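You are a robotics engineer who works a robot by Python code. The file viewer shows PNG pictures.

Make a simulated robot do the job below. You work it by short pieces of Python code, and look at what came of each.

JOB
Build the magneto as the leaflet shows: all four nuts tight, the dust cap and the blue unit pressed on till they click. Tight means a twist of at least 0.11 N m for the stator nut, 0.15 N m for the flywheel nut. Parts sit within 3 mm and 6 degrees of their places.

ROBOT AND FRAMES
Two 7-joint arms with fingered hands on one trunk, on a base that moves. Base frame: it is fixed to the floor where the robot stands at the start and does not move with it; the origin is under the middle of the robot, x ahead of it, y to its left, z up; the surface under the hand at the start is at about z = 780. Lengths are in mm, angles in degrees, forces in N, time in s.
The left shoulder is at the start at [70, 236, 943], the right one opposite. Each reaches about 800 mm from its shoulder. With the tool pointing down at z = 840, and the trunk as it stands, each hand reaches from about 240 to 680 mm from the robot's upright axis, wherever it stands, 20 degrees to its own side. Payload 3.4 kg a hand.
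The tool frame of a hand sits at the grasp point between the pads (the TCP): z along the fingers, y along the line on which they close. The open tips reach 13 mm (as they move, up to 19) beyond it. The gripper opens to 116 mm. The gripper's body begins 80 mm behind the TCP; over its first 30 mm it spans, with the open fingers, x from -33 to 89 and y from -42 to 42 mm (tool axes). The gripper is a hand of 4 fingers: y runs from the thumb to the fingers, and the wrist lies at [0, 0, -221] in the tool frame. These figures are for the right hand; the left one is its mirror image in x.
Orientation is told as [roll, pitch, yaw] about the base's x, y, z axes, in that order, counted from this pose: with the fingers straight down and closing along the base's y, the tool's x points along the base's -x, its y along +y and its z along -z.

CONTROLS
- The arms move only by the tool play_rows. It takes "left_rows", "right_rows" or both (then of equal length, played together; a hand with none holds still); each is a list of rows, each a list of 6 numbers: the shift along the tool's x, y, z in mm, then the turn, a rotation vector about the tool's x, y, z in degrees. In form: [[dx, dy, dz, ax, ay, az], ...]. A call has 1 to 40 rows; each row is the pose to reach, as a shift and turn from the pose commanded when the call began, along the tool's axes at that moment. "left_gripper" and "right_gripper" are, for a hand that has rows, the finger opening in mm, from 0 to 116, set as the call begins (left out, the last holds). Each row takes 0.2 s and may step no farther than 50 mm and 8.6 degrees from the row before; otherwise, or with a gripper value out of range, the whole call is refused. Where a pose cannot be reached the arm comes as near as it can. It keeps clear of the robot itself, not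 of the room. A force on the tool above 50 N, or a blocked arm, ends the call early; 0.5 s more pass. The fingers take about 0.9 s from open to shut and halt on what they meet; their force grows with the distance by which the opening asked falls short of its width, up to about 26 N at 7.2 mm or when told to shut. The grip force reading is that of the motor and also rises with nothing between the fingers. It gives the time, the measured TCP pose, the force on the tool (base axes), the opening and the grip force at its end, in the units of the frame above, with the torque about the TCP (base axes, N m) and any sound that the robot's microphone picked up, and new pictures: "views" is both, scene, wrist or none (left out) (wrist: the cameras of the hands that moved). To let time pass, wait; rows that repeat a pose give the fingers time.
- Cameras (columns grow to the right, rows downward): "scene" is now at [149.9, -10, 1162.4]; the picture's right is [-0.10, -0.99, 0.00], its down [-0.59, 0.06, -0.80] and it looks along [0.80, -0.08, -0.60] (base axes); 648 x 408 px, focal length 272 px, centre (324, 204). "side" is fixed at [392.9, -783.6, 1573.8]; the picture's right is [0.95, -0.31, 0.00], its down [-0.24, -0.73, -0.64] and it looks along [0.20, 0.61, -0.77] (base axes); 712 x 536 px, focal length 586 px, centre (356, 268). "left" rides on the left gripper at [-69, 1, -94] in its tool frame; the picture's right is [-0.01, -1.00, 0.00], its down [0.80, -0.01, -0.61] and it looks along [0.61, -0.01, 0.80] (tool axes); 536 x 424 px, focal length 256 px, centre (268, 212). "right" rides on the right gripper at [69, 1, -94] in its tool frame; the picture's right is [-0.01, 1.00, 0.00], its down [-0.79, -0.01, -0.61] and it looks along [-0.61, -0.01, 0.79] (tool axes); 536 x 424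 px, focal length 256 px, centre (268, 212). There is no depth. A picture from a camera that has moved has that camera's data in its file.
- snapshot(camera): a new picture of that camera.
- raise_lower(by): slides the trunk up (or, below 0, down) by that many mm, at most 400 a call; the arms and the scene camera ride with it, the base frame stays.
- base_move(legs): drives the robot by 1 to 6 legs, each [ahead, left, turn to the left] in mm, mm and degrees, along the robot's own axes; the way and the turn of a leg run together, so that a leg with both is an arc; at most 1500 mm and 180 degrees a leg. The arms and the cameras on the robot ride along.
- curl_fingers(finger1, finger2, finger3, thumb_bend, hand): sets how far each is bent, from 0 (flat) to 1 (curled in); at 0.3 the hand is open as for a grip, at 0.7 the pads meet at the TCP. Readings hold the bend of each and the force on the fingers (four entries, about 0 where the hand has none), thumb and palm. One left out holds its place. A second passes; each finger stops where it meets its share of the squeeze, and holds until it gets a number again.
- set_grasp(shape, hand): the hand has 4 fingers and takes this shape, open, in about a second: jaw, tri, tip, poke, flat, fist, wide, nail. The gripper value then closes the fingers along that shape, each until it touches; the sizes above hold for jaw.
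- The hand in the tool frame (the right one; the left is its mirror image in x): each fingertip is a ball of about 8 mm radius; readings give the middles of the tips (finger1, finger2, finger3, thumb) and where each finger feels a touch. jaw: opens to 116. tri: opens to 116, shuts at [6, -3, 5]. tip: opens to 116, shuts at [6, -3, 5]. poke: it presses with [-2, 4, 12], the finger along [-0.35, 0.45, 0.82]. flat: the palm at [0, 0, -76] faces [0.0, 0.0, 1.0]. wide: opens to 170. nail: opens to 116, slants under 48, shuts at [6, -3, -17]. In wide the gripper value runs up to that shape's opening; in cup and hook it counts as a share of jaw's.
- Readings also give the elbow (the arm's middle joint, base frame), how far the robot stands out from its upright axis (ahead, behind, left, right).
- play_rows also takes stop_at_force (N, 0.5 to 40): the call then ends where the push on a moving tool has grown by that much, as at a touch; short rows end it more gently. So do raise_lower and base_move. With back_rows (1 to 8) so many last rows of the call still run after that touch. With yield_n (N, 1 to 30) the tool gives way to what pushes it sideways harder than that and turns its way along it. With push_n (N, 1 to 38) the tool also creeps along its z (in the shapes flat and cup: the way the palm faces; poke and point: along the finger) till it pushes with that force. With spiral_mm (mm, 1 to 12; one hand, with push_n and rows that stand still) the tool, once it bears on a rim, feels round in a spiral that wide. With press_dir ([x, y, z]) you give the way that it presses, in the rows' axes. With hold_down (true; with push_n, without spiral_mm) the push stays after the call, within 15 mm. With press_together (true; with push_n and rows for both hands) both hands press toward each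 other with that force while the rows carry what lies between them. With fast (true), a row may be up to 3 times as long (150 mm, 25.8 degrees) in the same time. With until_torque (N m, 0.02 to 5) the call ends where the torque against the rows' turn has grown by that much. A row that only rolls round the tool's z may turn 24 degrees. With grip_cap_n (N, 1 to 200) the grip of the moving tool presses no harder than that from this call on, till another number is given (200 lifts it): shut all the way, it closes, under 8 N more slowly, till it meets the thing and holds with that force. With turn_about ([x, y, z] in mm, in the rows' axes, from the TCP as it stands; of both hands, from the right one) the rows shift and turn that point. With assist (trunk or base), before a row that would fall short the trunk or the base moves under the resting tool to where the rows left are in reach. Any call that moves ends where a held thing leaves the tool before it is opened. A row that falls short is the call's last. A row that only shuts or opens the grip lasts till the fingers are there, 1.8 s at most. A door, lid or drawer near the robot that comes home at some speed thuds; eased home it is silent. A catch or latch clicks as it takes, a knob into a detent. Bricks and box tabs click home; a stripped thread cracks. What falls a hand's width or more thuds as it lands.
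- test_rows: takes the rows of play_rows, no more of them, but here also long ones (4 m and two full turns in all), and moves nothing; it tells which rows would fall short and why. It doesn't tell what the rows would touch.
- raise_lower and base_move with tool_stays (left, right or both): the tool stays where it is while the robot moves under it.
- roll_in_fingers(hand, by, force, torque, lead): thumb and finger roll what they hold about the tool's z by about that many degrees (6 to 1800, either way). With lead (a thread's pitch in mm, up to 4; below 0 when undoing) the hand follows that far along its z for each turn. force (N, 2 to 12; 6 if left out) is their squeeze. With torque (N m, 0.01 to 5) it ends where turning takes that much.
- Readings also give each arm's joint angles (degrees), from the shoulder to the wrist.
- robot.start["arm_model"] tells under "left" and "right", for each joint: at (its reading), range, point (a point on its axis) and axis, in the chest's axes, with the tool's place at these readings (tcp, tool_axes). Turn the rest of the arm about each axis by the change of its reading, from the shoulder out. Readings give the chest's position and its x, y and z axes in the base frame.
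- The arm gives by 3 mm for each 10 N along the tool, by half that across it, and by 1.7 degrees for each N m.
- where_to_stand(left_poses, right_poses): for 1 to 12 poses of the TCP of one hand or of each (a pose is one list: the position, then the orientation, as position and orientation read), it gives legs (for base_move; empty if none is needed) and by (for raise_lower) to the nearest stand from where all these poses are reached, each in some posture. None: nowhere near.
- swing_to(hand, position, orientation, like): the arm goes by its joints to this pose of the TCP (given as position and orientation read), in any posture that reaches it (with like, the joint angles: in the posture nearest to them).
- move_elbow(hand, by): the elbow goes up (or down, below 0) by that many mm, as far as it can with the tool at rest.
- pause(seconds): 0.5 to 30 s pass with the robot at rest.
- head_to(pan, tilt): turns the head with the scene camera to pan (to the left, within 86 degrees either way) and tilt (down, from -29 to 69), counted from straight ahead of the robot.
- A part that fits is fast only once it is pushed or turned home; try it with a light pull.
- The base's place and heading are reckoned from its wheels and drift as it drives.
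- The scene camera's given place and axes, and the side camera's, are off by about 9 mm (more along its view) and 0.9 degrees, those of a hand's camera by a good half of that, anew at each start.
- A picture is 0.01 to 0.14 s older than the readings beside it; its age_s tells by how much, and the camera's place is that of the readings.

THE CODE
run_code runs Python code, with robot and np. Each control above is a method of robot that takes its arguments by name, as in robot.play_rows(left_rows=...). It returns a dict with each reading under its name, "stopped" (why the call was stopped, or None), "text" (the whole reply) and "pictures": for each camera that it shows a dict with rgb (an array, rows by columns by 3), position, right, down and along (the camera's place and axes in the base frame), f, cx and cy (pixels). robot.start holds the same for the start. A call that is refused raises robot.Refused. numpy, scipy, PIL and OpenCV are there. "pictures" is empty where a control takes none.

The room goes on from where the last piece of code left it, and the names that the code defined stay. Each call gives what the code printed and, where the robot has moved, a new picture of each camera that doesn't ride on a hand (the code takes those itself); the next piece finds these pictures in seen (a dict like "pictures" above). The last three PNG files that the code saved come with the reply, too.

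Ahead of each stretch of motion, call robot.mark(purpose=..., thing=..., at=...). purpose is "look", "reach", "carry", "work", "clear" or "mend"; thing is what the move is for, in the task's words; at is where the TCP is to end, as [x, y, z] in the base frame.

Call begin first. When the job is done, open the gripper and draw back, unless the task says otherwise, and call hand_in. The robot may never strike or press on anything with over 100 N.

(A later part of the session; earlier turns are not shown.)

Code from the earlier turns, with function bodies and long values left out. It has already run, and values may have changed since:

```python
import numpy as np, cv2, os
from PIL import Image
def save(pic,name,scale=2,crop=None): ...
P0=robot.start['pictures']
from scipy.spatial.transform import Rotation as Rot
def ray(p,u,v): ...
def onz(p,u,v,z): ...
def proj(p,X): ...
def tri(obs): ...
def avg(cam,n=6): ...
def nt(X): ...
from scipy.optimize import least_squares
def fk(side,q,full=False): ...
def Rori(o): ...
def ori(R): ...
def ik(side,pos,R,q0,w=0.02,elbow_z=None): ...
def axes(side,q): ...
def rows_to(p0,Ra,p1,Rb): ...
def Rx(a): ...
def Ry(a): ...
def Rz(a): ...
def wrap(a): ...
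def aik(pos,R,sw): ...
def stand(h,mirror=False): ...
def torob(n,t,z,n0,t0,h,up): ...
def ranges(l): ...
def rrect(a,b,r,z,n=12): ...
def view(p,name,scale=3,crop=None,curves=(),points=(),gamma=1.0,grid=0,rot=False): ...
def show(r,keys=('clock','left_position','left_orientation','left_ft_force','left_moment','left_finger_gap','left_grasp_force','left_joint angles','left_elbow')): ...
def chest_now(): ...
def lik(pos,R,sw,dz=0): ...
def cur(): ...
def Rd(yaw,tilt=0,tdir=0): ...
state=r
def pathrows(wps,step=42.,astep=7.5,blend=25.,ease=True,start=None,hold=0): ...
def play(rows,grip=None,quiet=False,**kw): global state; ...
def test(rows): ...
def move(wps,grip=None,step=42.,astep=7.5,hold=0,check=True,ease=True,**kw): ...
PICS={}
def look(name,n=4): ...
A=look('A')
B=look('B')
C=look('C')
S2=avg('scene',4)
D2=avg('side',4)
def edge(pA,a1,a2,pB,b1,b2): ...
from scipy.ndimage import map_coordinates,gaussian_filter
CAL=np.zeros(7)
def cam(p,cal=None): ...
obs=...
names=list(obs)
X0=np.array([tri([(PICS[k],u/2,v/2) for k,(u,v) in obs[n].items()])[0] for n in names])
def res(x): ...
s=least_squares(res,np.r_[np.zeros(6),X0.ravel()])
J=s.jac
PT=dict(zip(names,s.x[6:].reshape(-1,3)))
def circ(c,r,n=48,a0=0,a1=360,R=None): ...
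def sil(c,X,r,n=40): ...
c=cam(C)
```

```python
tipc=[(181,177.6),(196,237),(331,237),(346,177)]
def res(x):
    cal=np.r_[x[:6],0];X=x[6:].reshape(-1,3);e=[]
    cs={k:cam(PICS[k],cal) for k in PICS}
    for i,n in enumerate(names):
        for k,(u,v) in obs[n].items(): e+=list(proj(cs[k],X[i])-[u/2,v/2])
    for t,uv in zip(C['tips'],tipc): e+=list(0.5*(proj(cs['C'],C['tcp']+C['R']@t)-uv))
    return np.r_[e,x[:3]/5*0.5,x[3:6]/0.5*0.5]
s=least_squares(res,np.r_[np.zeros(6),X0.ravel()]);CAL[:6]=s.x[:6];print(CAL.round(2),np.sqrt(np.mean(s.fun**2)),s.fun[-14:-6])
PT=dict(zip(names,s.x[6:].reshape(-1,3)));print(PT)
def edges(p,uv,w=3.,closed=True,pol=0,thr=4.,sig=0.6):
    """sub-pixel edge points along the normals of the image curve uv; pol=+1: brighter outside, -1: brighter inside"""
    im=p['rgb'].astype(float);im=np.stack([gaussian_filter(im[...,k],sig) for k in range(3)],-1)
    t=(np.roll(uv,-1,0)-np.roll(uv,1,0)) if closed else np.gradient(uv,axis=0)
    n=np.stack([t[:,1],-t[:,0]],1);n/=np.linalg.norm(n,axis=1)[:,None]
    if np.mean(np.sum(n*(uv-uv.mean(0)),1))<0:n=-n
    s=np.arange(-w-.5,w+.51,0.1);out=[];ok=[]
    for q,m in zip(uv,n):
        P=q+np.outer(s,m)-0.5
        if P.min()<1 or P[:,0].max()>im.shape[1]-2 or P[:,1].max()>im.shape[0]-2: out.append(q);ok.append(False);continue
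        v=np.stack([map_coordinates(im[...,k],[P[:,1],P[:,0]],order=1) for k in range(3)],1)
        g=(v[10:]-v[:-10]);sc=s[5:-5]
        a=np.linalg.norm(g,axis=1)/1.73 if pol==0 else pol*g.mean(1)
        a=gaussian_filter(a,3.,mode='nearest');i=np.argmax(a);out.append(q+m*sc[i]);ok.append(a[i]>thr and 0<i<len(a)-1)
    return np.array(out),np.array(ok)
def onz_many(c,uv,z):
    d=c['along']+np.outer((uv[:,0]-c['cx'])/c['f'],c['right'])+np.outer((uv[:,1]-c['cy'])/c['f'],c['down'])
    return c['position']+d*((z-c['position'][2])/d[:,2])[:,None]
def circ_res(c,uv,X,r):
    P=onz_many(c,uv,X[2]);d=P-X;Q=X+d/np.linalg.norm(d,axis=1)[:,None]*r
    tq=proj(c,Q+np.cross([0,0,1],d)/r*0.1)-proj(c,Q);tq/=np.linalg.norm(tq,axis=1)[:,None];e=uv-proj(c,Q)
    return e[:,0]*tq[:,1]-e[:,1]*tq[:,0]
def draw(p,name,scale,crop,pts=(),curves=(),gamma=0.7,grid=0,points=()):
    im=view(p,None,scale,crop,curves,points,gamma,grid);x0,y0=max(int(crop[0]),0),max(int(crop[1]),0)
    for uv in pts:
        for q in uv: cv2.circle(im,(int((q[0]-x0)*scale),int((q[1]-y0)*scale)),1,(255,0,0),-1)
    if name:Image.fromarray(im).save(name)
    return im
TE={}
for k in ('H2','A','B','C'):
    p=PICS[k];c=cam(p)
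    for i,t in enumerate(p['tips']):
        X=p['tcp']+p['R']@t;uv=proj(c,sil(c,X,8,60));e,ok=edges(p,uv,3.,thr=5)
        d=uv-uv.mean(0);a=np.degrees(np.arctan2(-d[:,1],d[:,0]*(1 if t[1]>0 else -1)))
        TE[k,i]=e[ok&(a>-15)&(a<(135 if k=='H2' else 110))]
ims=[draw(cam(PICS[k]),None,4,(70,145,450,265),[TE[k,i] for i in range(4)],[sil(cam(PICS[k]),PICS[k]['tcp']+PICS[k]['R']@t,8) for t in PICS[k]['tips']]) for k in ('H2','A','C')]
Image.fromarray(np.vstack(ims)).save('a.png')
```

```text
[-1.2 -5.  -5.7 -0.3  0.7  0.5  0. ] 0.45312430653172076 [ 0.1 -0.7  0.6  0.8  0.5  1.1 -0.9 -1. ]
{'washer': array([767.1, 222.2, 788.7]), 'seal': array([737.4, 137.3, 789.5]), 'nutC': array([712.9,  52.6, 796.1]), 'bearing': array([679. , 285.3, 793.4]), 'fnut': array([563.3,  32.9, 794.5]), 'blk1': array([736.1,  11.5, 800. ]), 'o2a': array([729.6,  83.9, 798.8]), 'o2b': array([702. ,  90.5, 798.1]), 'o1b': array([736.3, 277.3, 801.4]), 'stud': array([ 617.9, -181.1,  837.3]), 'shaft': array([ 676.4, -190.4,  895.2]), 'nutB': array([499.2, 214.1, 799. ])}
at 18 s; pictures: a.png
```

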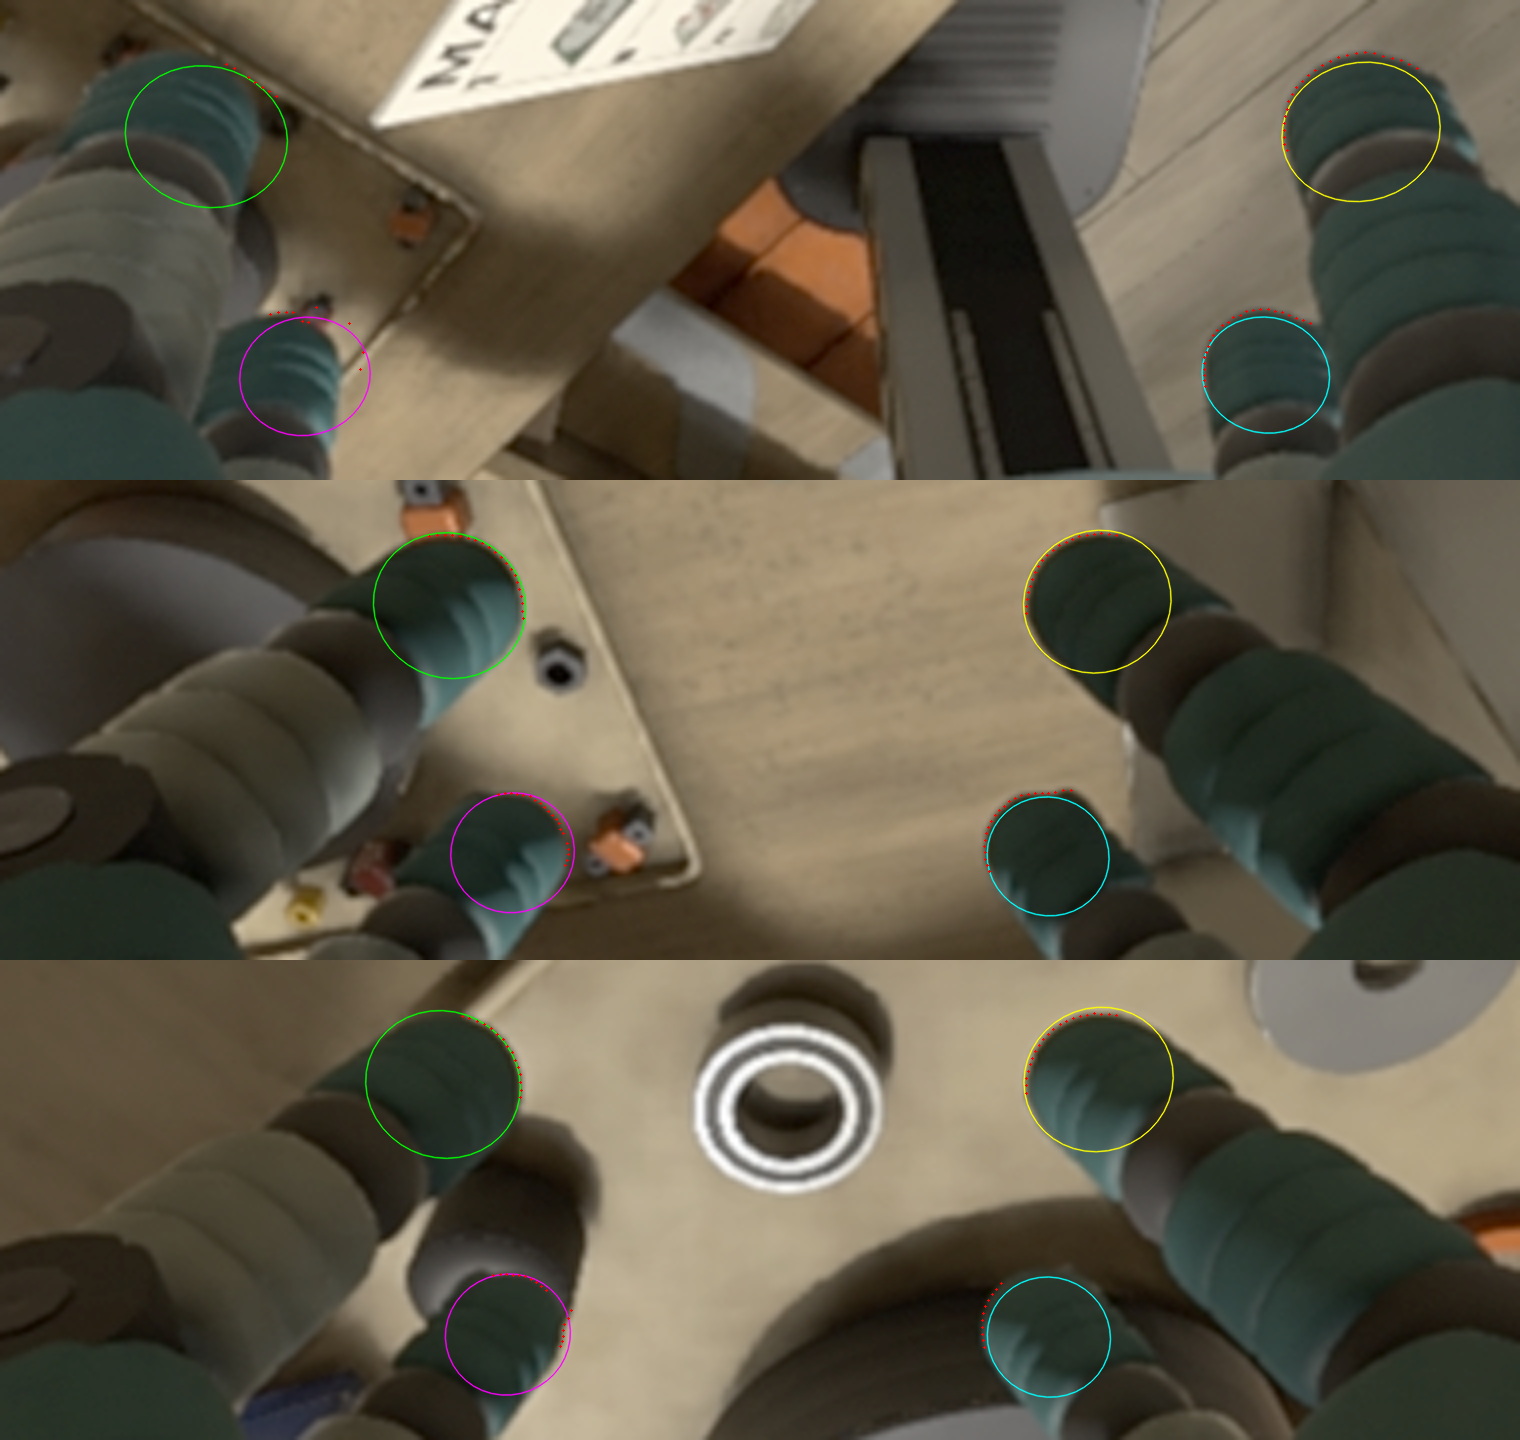

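```python
np.set_printoptions(precision=2)
def Cm(p):
    M=np.stack([p['right'],p['down'],p['along']],1).astype(float);u,s,vt=np.linalg.svd(M);return u@vt
P0['left']['tcp']=np.array(robot.start['left_position']);P0['left']['R']=Rori(robot.start['left_orientation'])
for k,p in [('st',P0['left'])]+list(PICS.items()):
    print(k,p['R'].T@(p['position']-p['tcp']),np.degrees(Rot.from_matrix(p['R'].T@Cm(p)).as_rotvec()),p['position'])
for i in range(3):
    p=robot.snapshot(camera='left')['pictures']['left'];print(p['position'],p['along'].round(4).tolist())
```

```text
st [-69.5    0.22 -95.2 ] [-29.15  29.51 -87.06] [ 542.8  208.5 1160.7]
H2 [-70.85   0.35 -95.72] [-29.23  29.38 -86.96] [ 469.2 -360.3 1310.3]
A [-69.08  -0.75 -94.98] [-29.19  29.4  -86.93] [ 721.5 -138.1 1136.1]
B [-67.91  -0.3  -93.6 ] [-29.14  29.41 -86.97] [802.7 120.4 997.2]
C [-68.2   -0.84 -93.94] [-29.08  29.45 -86.87] [745.7 343.9 955.3]
[745.7 343.9 955.3] [-0.4569, -0.3928, -0.7981]
[745.7 343.9 955.3] [-0.4569, -0.3928, -0.7981]
[745.7 343.9 955.3] [-0.4569, -0.3928, -0.7981]
at 18 s; pictures: none, as the robot has not moved
```

```python
CN=np.array([-69.1,-0.25,-94.7]);RN=Rot.from_rotvec(np.radians([-29.16,29.43,-86.96])).as_matrix()
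def pose_of(p):
    R2=Cm(p)@RN.T;Rm=p['R']@Rot.from_rotvec(0.5*Rot.from_matrix(p['R'].T@R2).as_rotvec()).as_matrix()
    return 0.5*(p['tcp']+p['position']-Rm@CN),Rm
def cam(p,cal=None,dp=None,tool=False):
    cal=CAL if cal is None else cal
    if 'pose' not in p: p['pose']=pose_of(p)
    t,R=p['pose']
    if dp is None: dp=p.get('dp')
    if dp is not None: t=t+dp[:3];R=Rot.from_rotvec(np.radians(dp[3:])).as_matrix()@R
    if tool: t=np.zeros(3);R=np.eye(3)
    C2=R@RN@Rot.from_rotvec(np.radians(cal[3:6])).as_matrix()
    return dict(rgb=p['rgb'],position=t+R@(CN+RN@cal[:3]),right=C2[:,0],down=C2[:,1],along=C2[:,2],f=p['f']*(1+cal[6]/100),cx=p['cx'],cy=p['cy'],tcp=t,R=R)
def fit_circle(c,X,r,z_fixed=True,arc=(0,360),w=(4,2.5,1.5),pol=0,fit_r=True,n=60,thr=4.):
    X=np.array(X,float)
    for ww in w:
        uv=proj(c,circ(X,r,n,*arc));e,ok=edges(c,uv,ww,closed=(arc[1]-arc[0])>=360,pol=pol,thr=thr);e=e[ok]
        if len(e)<8: return X,r,e,9
        if z_fixed: f=lambda x:circ_res(c,e,np.r_[x[:2],X[2]],x[2] if fit_r else r);x0=np.r_[X[:2],r]
        else: f=lambda x:circ_res(c,e,x,r);x0=X
        s=least_squares(f,x0,loss='cauchy',f_scale=0.35)
        if z_fixed: X=np.r_[s.x[:2],X[2]];r=s.x[2] if fit_r else r
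        else: X=s.x
    good=np.abs(s.fun)<0.8
    return X,r,e[good],np.sqrt(np.mean(s.fun[good]**2))
circles={'washer':(PT['washer'],22,'ABC'),'seal_o':(PT['seal'],20,'AB'),'seal_i':(PT['seal'],14,'AB'),'bear_o':(PT['bearing'],17,'ABC'),
 'fly':([613,167,822],76,'BC'),'hub_o':([613,167,842],18,'C')}
c=cam(C);print(onz(c,651/2,664/2,842),onz(c,651/2,664/2,836))
CE={};ims=[]
for k in 'ABC':
    c=cam(PICS[k]);cv=[];pts=[]
    for n,(X,r,vs) in circles.items():
        if k in vs and n not in('fly','hub_o'):
            X2,r2,e,rms=fit_circle(c,X,r);CE[n,k]=e;print(k,n,X2,round(r2,2),len(e),round(rms,2));cv.append(circ(X2,r2));pts.append(e)
        elif k in vs: cv.append(circ(X,r))
    draw(c,k+'.png',3,(0,0,536,380),pts,cv)
```

```text
[615.72 165.03 842.  ] [608.7  155.39 836.  ]
A washer [764.6  222.27 788.66] 23.57 30 0.23
A seal_o [739.84 133.66 789.55] 19.78 35 0.37
A seal_i [738.35 135.98 789.55] 17.15 38 0.34
A bear_o [674.21 289.16 793.43] 14.6 44 0.3
B washer [767.06 221.93 788.66] 23.76 38 0.32
B seal_o [736.99 137.21 789.55] 20.17 57 0.23
B seal_i [737.09 137.21 789.55] 14.18 58 0.18
B bear_o [678.69 285.69 793.43] 14.23 47 0.29
C washer [767.17 222.94 788.66] 23.54 55 0.22
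C bear_o [679.46 286.35 793.43] 15.44 39 0.33
at 18 s; pictures: A.png, B.png, C.png
```

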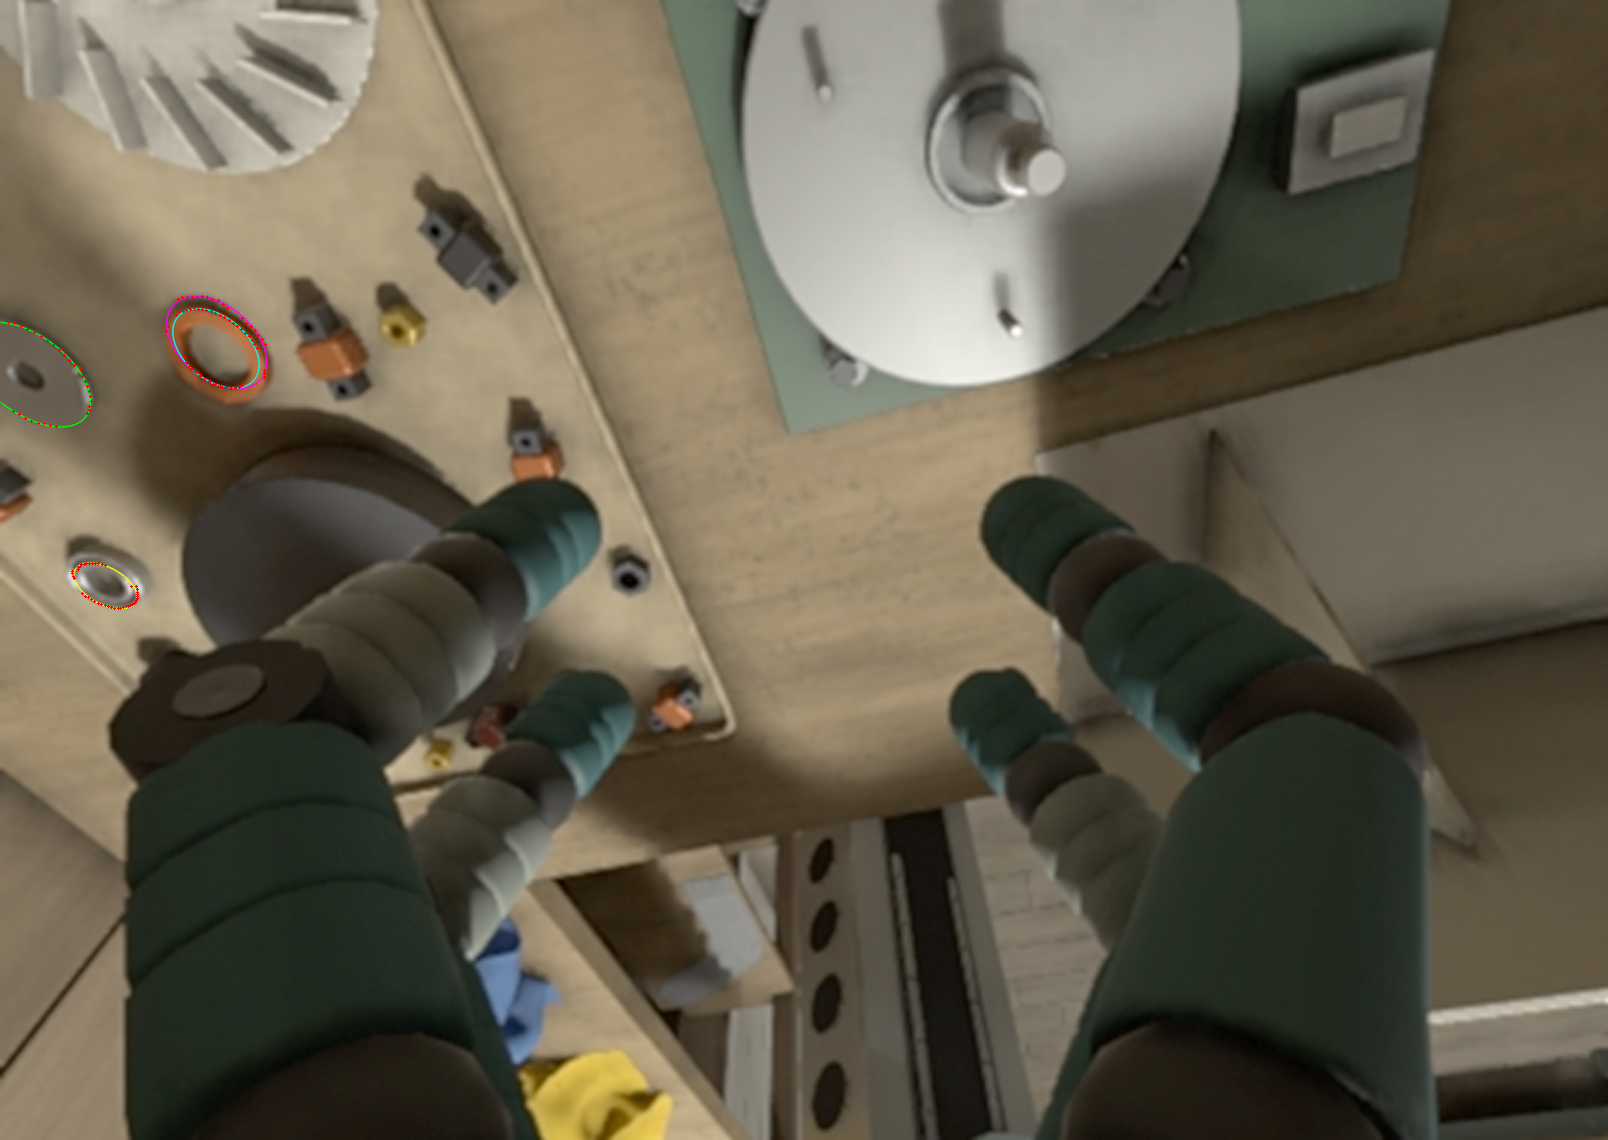

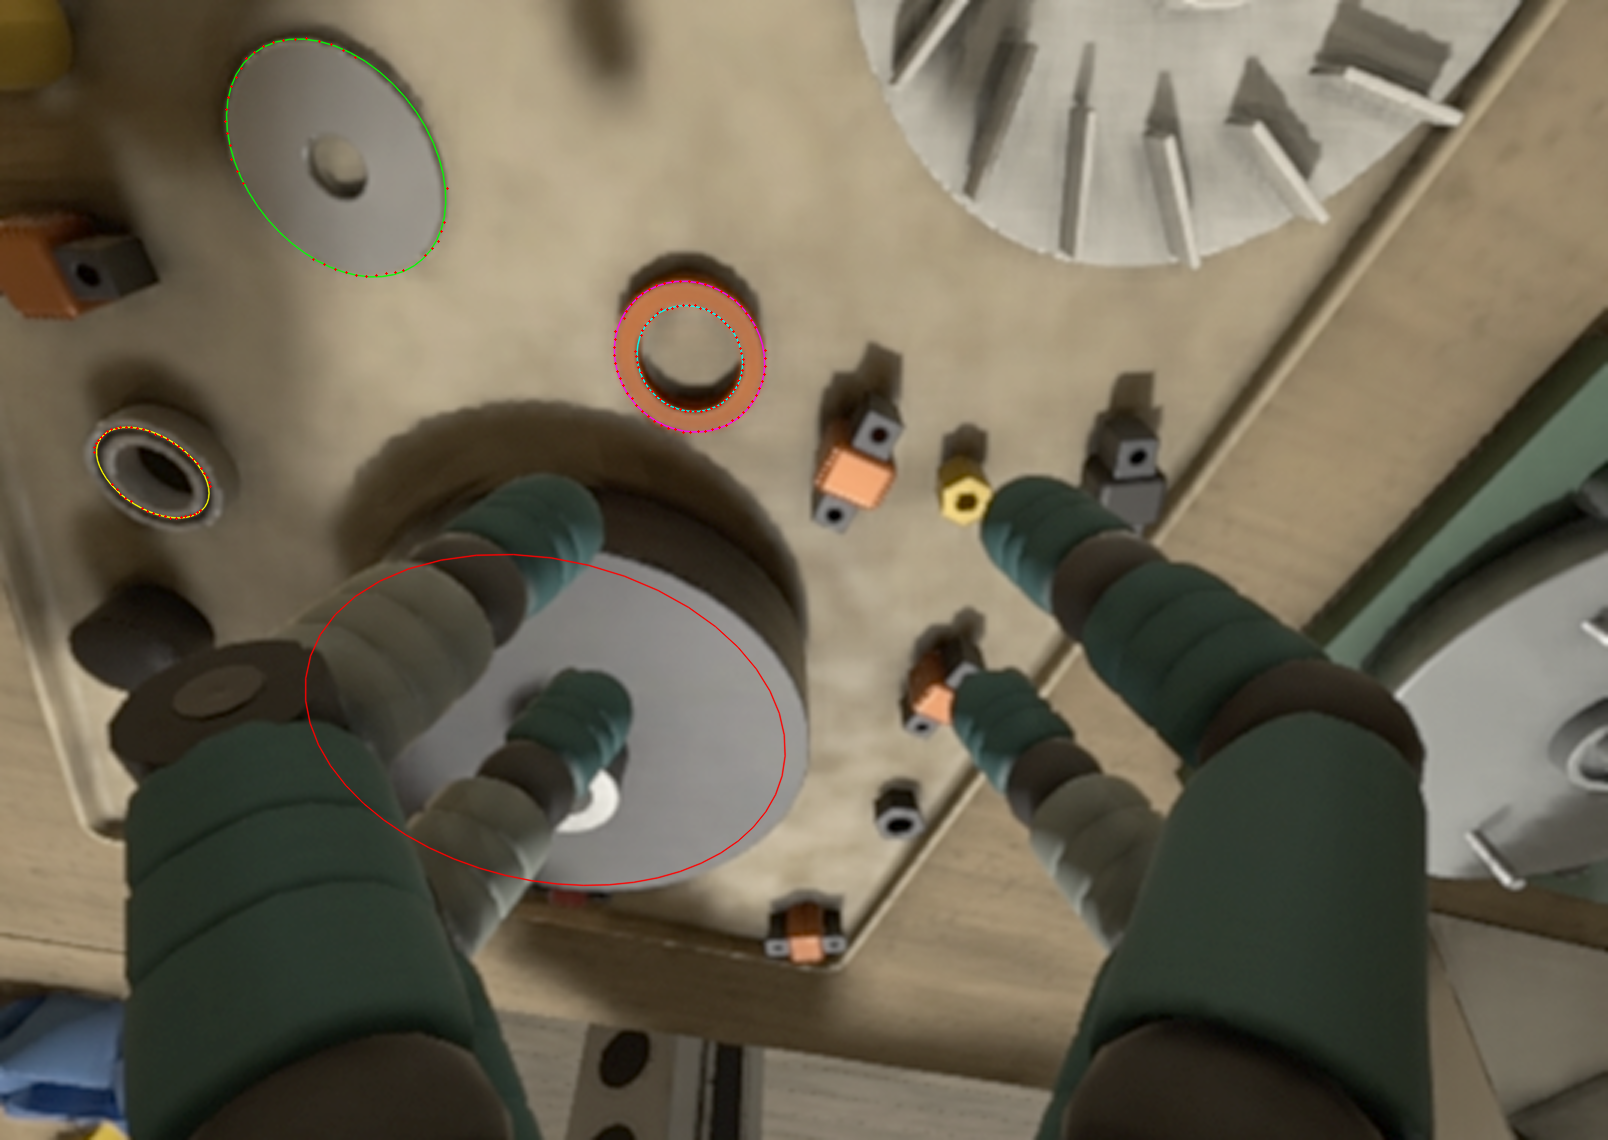

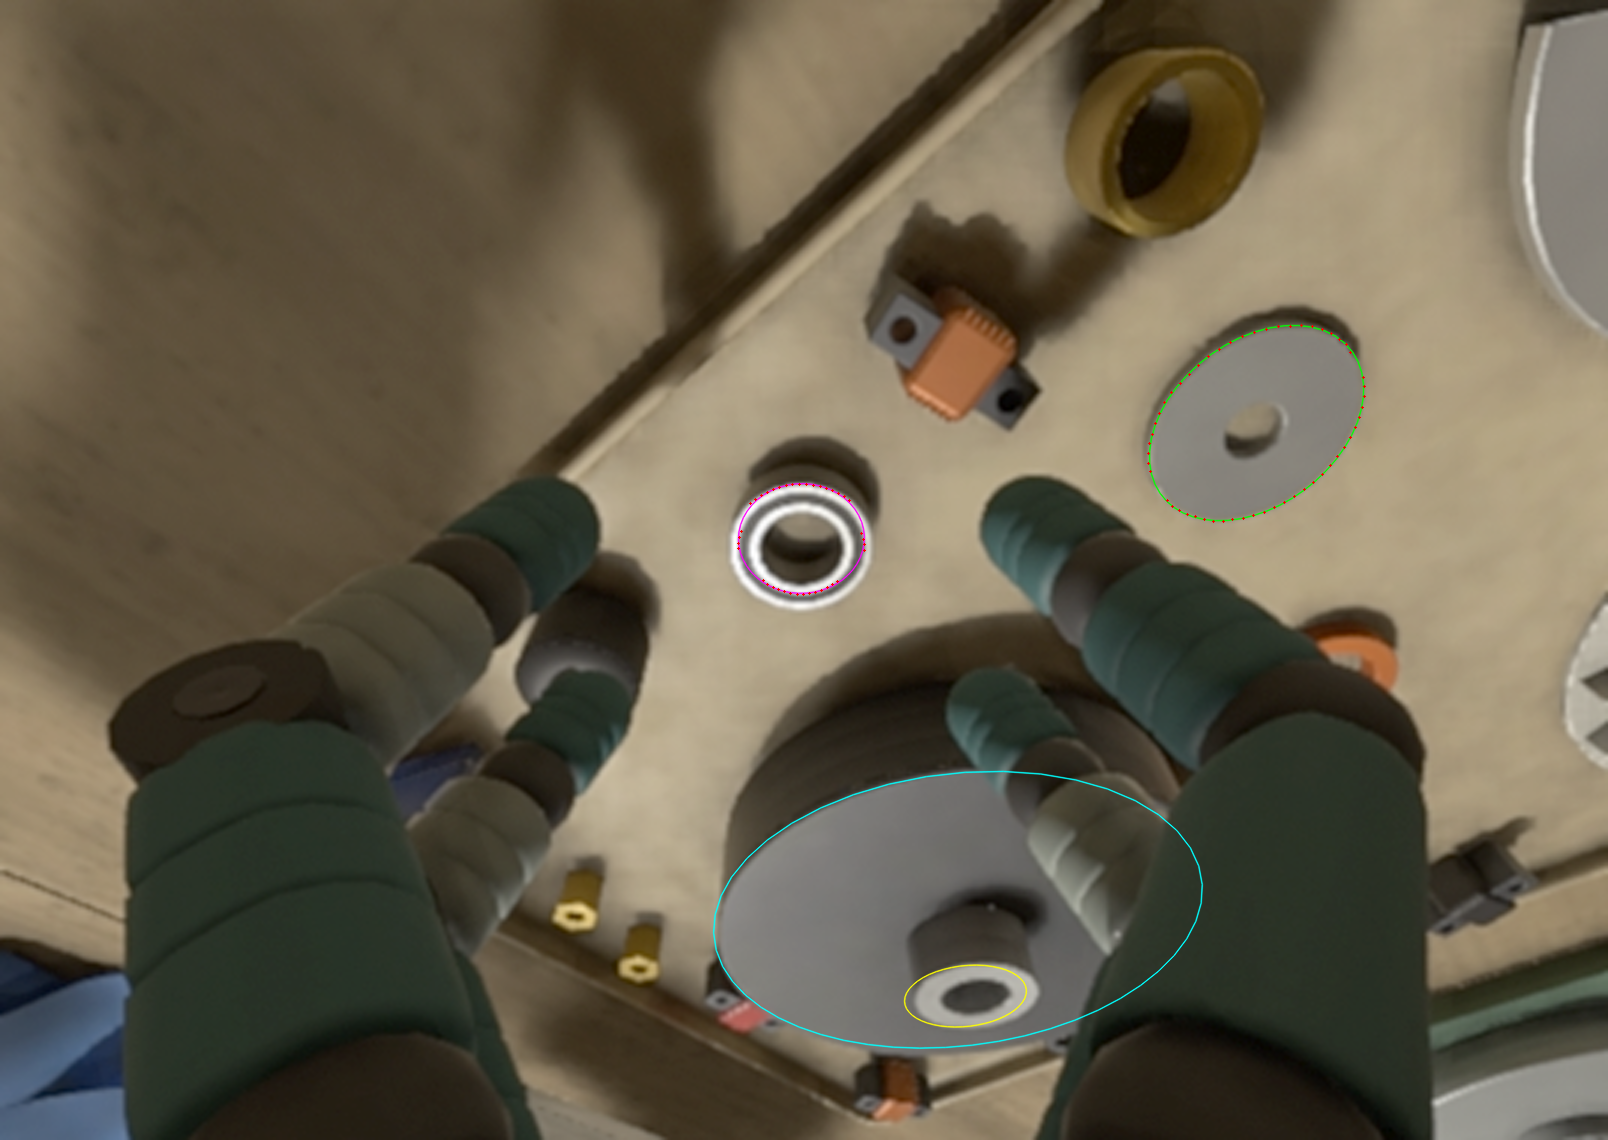

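```python
def ortho(c,name,center,half,z,res=0.2,curves=(),points=(),gamma=0.7,grid=10):
    """top view: +x up, +y left"""
    n=int(2*half/res);a=(np.arange(n)+.5)*res-half
    X=np.stack([center[0]-a[:,None]+0*a[None,:],center[1]-a[None,:]+0*a[:,None],np.full((n,n),float(z))],-1)
    uv=proj(c,X)-0.5
    im=cv2.remap(c['rgb'],uv[...,0].astype(np.float32),uv[...,1].astype(np.float32),cv2.INTER_CUBIC)
    im=(255*(im/255.)**gamma).astype(np.uint8)
    def px(P):P=np.asarray(P);return np.stack([(center[1]+half-P[...,1])/res,(center[0]+half-P[...,0])/res],-1)
    cols=[(0,255,0),(255,0,255),(0,255,255),(255,255,0),(255,0,0)]
    for i,cv in enumerate(curves): cv2.polylines(im,[np.round(px(cv)*16-8).astype(np.int32)],True,cols[i%5],1,cv2.LINE_AA,4)
    for i,q in enumerate(points): q=px(q);cv2.drawMarker(im,(int(q[0]),int(q[1])),cols[i%5],cv2.MARKER_CROSS,9,1)
    if grid:
        for y in np.arange(np.ceil((center[1]-half)/grid)*grid,center[1]+half,grid):
            u=int((center[1]+half-y)/res);cv2.line(im,(u,0),(u,7),(255,255,0));cv2.putText(im,'%d'%y,(u-13,19),0,0.38,(255,255,0))
        for x in np.arange(np.ceil((center[0]-half)/grid)*grid,center[0]+half,grid):
            v=int((center[0]+half-x)/res);cv2.line(im,(0,v),(7,v),(255,255,0));cv2.putText(im,'%d'%x,(9,v+4),0,0.38,(255,255,0))
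    if name:Image.fromarray(im).save(name)
    return im
def feet(p,R,gap,r=8): return [circ(np.array(p)+R@[x,s*(gap/2+8),4],r) for x in(-19,19) for s in(1,-1)]
c=cam(C)
X,r_,e,rms=fit_circle(c,[678.5,285.3,793.4],17.3,w=(1.5,1.2),pol=-1);print(X,r_,rms)
Xi,ri,e,rms=fit_circle(c,X,10.2,w=(1.5,1.2),pol=1);print(Xi,ri,rms)
ortho(c,'a.png',X,100,793.4,0.2,[circ(X,r_),circ(Xi,ri)]+feet(X,Rd(25),38),grid=20)
```

```text
[677.41 284.66 793.4 ] 17.756561274615322 0.24141431152109463
[677.58 284.69 793.4 ] 10.472588746398502 0.10047221735102453
at 18 s; pictures: a.png
```

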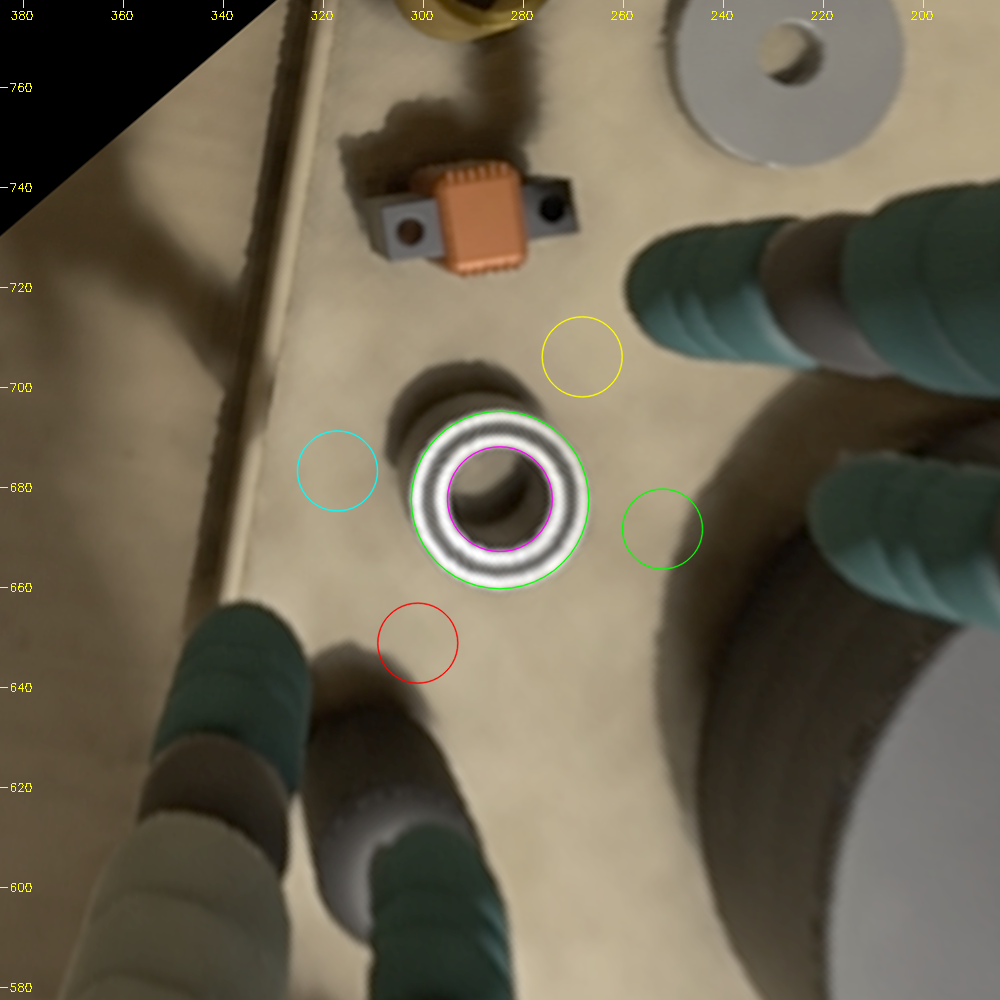

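```python
def box_d(p,lo,hi): return np.linalg.norm(np.maximum(0,np.maximum(np.array(lo)-p,p-np.array(hi))))
def safety(rows,start=None):
    p0,Ra=start if start is not None else cur();ms=1e9;ml=1e9
    for row in rows:
        p=p0+Ra@np.array(row[:3]);R=Ra@Rot.from_rotvec(np.radians(row[3:])).as_matrix()
        w=nt(p-R[:,2]*221.4);ms=min(ms,box_d(w,[722,-480,1186],[1000,600,1500])-42)
        for q,rad in (([0,0,-221],50),([0,0,-160],40),([0,0,-110],48),([-72,0,-100],25),([0,45,-45],35),([0,-45,-45],35)):
            x=nt(p+R@np.array(q));zz=np.clip(x[2],780,1047);ml=min(ml,box_d(x,[360,-520,780],[535,-80,1047])-rad)
    return round(ms),round(ml)
def move(wps,grip=None,step=42.,astep=7.5,hold=0,check=True,ease=True,**kw):
    rows=pathrows(wps,step,astep,hold=hold,ease=ease)
    s=safety(rows)
    if min(s)<3: raise RuntimeError('clearance shelf/leaflet %s'%(s,))
    if check:
        t=test(rows)
        if 'short' in t: raise RuntimeError(t)
    return play(rows,grip,**kw)
def tips(): return np.array(state['left_fingertips'])
bp=np.array([677.5,284.7])
robot.mark(purpose='reach',thing='bearing',at=[677.5,284.7,797])
r=move([((*bp,822),Rd(17)),((*bp,808),Rd(17),20)],grip=36,grip_cap_n=10)
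print(tips())
E=look('E');c=cam(E)
X,r_,e,rms=fit_circle(c,[*bp,793.4],17.75,w=(3,1.5),pol=-1);print(X,r_,rms)
Xi,ri,e,rms=fit_circle(c,X,10.47,w=(2,1.2),pol=1);print(Xi,ri,rms)
view(c,'a.png',4,(130,110,410,320),[circ(X,r_),circ(Xi,ri)]+[sil(c,c['tcp']+c['R']@t,8) for t in E['tips']],gamma=0.7)
```

```text
stopped: None | clock 20.0 | position [676.7, 283.9, 807.7] | orientation [0.0, 0.0, 17.2] | ft_force [-0.2, 0.9, -0.5] | moment [-0.01, 0.0, -0.03] | finger_gap 35.6 | grasp_force 0.0 | joint angles [115.5, 130.0, -102.9, 77.2, -107.3, 93.0, -65.6] | elbow [371.5, 294.2, 1019.0]
    left joints allow a turn about the tool's z of : [100.0, -250.0]
[[-19.5  25.9   5. ]
 [ 19.7  25.2   5.9]
 [ 18.8 -26.    4.9]
 [-19.2 -25.9   4. ]]
[677.33 285.03 793.4 ] 17.830215319610105 0.16334060923194882
[677.44 285.14 793.4 ] 10.732236821935246 0.13020512441238713
at 20 s; pictures: scene, side, a.png
```

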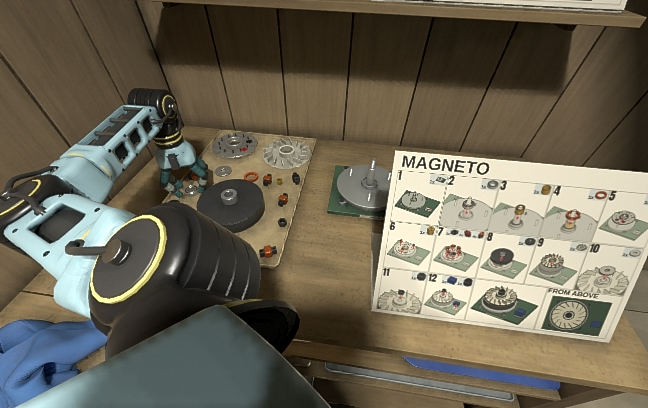

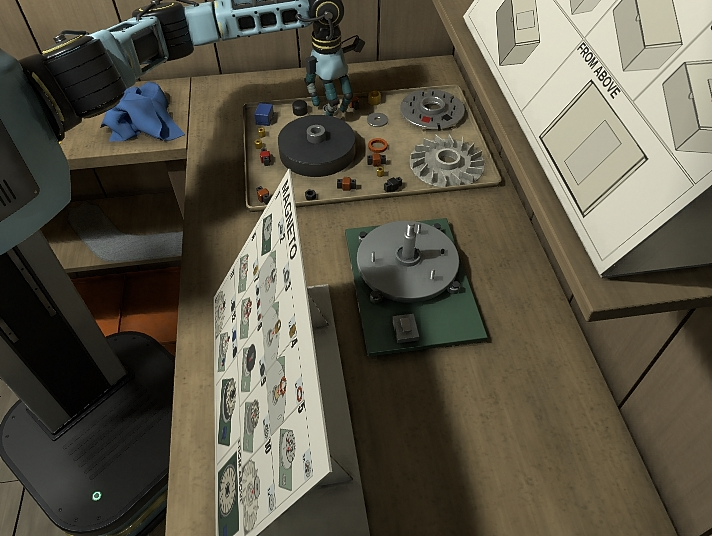

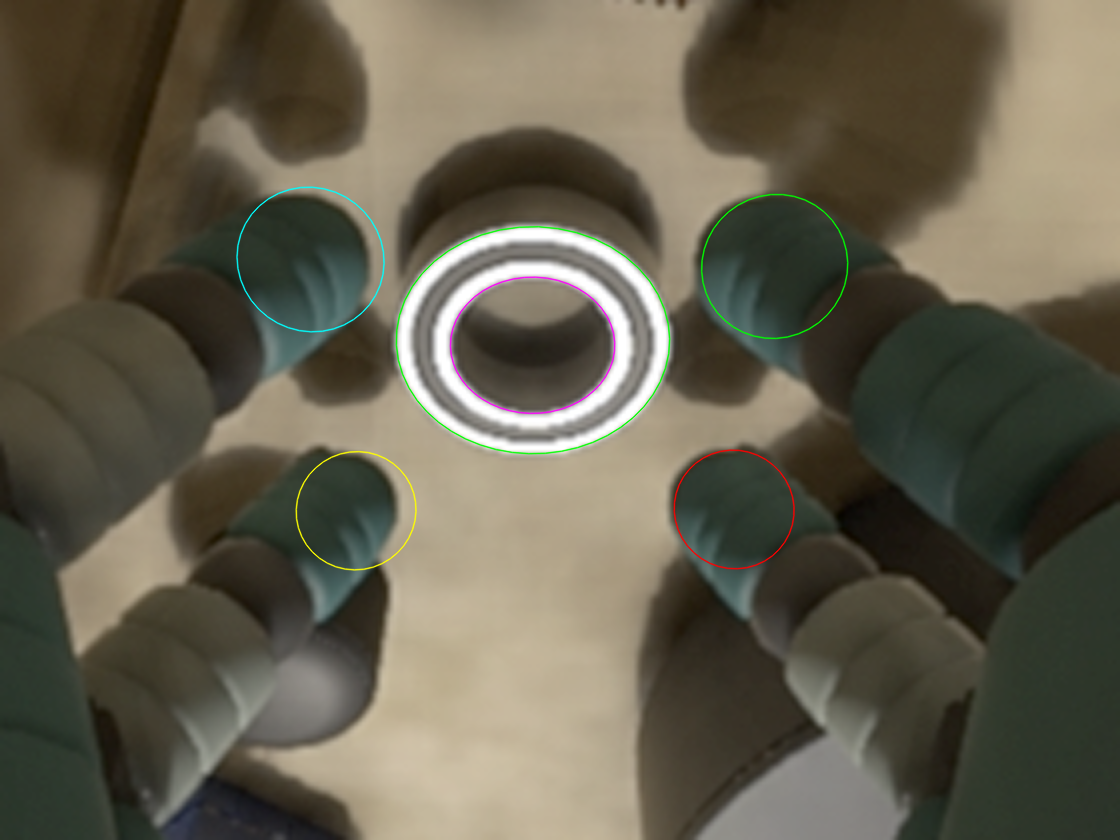

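```python
def wrow(d,R=None):
    p0,Ra=cur();return [float(c) for c in rows_to(p0,Ra,p0+np.array(d,float),Ra if R is None else R)]
def lin(d,n): return [wrow(np.array(d,float)*(i+1)/n) for i in range(n)]
r=play(lin([0.3,0,-16],8),stop_at_force=2.0)
print(r['left_finger forces'],tips())
F=look('F');c=cam(F)
X,r_,e,rms=fit_circle(c,[*bp,793.4],17.75,w=(3,1.5),pol=-1);print(X,r_,rms)
view(c,'a.png',4,(130,110,410,320),[circ(X,r_)]+[sil(c,c['tcp']+c['R']@t,8) for t in F['tips']],gamma=0.7)
```

```text
stopped: stopped in row 7 (left hand): the force on the tool changed by as much as was asked; the commanded pose now lies on the row's line, as far along as the tool got | clock 21.9 | position [676.6, 284.2, 797.7] | orientation [0.0, 0.0, 17.2] | ft_force [-0.1, -0.8, -0.9] | moment [0.01, 0.0, 0.04] | finger_gap 35.7 | grasp_force 0.0 | joint angles [115.6, 130.2, -104.4, 76.8, -107.0, 91.5, -65.6] | elbow [369.7, 296.8, 1021.5]
    left joints allow a turn about the tool's z of : [100.0, -260.0]
    stopped in row 7 (left hand) : the force on the tool changed by as much as was asked; the commanded pose now lies on the row's line, as far along as the tool got
[0.0, 0.1, 0.0, 0.0, 0.1, 0.1] [[-19.5  25.9   5. ]
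 [ 19.7  25.2   5.9]
 [ 18.8 -26.    4.9]
 [-19.2 -25.9   4. ]]
[677.24 284.93 793.4 ] 17.757768875042522 0.22363167540069812
at 22 s; pictures: scene, side, a.png
```

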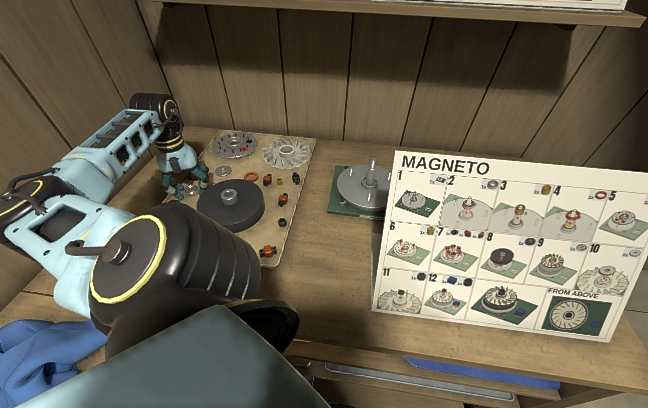

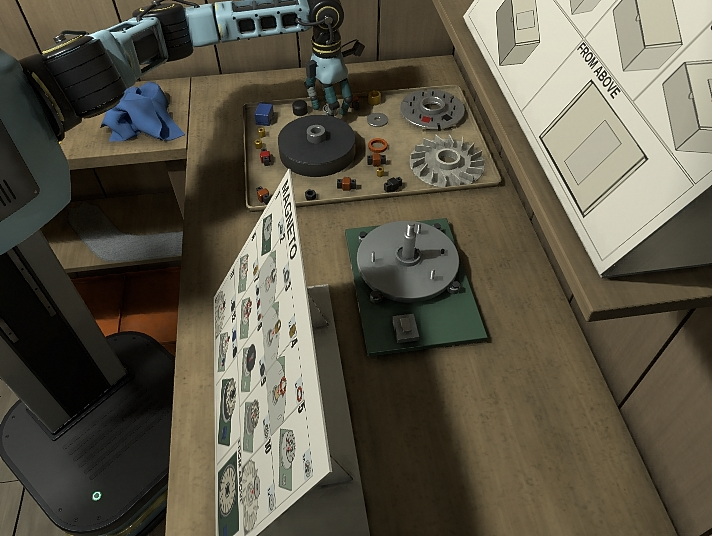

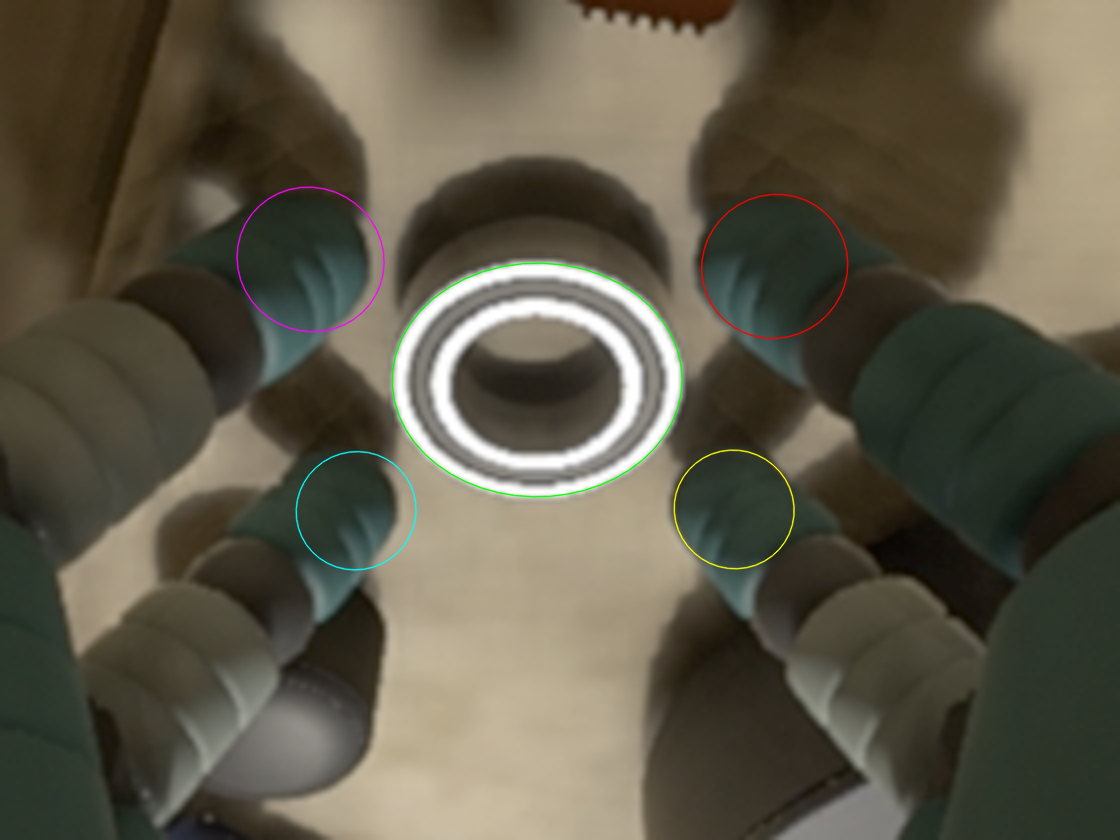

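```python
r=play([wrow([0,0,-0.6])]*3,grip=8,grip_cap_n=12)
print(r['left_finger forces'],tips(),r['left_bend'])
G=look('G');c=cam(G)
X,r_,e,rms=fit_circle(c,[*bp,793.4],17.75,w=(4,1.5),pol=-1);print(X,r_,rms,c['R'].T@(X-c['tcp']))
view(c,'a.png',4,(130,110,410,320),[circ(X,r_)]+[sil(c,c['tcp']+c['R']@t,8) for t in G['tips']],gamma=0.7)
print(r['text'])
```

```text
stopped: None | clock 23.1 | position [676.6, 284.0, 797.6] | orientation [0.0, 0.0, 17.2] | ft_force [0.0, 0.6, 0.4] | moment [0.01, -0.01, 0.01] | finger_gap 14.3 | grasp_force 11.9 | joint angles [115.6, 130.2, -104.5, 76.9, -107.0, 91.3, -65.6] | elbow [369.7, 296.8, 1021.5]
    left_mean force : [-0.1, -0.26, 0.07]
    left_touch : [[-14.7, 9.1, 2.5], [14.0, 8.4, 5.4], [15.4, -8.1, 3.6], [-15.1, -9.0, 2.7]]
    right_mean force : [0.22, -0.34, 0.36]
    left joints allow a turn about the tool's z of : [100.0, -260.0]
[15.6, 11.3, 13.5, 0.0, 9.2, 0.0] [[-19.1  11.5   2.7]
 [ 19.5   9.    2.6]
 [ 19.3 -10.4   3.4]
 [-20.1 -10.5   2.7]] [0.68, 0.7, 0.69, 0.65]
[678.92 284.58 793.4 ] 16.890339840304417 0.34519351454913083 [-3.15  0.58  3.51]
clock: 23.1
left_position: [676.6, 284.0, 797.6]
left_orientation: [0.0, 0.0, 17.2]
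left_ft_force: [0.0, 0.6, 0.4]
left_mean force: [-0.1, -0.26, 0.07]
left_moment: [0.01, -0.01, 0.01]
left_finger_gap: 14.3
left_grasp_force: 11.9
left_shape: tri
left_bend: [0.68, 0.7, 0.69, 0.65]
left_finger forces: [15.6, 11.3, 13.5, 0.0, 9.2, 0.0]
left_fingertips: [[-19.1, 11.5, 2.7], [19.5, 9.0, 2.6], [19.3, -10.4, 3.4], [-20.1, -10.5, 2.7]]
left_touch: [[-14.7, 9.1, 2.5], [14.0, 8.4, 5.4], [15.4, -8.1, 3.6], [-15.1, -9.0, 2.7]]
left_joint angles: [115.6, 130.2, -104.5, 76.9, -107.0, 91.3, -65.6]
left_elbow: [369.7, 296.8, 1021.5]
right_position: [33.6, -468.3, 1199.8]
right_orientation: [-0.1, 0.1, -58.7]
right_ft_force: [-0.1, -0.5, 0.4]
right_mean force: [0.22, -0.34, 0.36]
right_moment: [0.02, -0.02, 0.04]
right_finger_gap: 115.9
right_grasp_force: 0.1
right_shape: jaw
right_bend: [0.3, 0.3, 0.3, 0.3]
right_finger forces: [0.1, 0.1, 0.1, 0.0, 0.0, 0.1]
right_fingertips: [[19.3, 66.3, 5.4], [-19.5, 66.5, 4.8], [-19.0, -65.9, 5.1], [19.4, -66.3, 4.7]]
right_joint angles: [146.1, 40.1, -107.7, 81.9, -50.1, 115.3, 134.1]
right_elbow: [-219.4, -379.8, 1278.0]
left joints allow a turn about the tool's z of: [100.0, -260.0]
trunk travel left (down, up): [-600.0, 340.0]
robot x, y, heading: [8.3, -4.2, -58.7]
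stands out: [462.0, 263.0, 814.0, 463.0]
chest position: [10.3, -2.9, 1093.0]
chest axes: [[0.5191, -0.8547, -0.0009], [0.8547, 0.5191, -0.0012], [0.0016, -0.0002, 1.0]]
head pan, tilt: [58.1, 45.1]
at 23 s; pictures: scene, side, a.png
```

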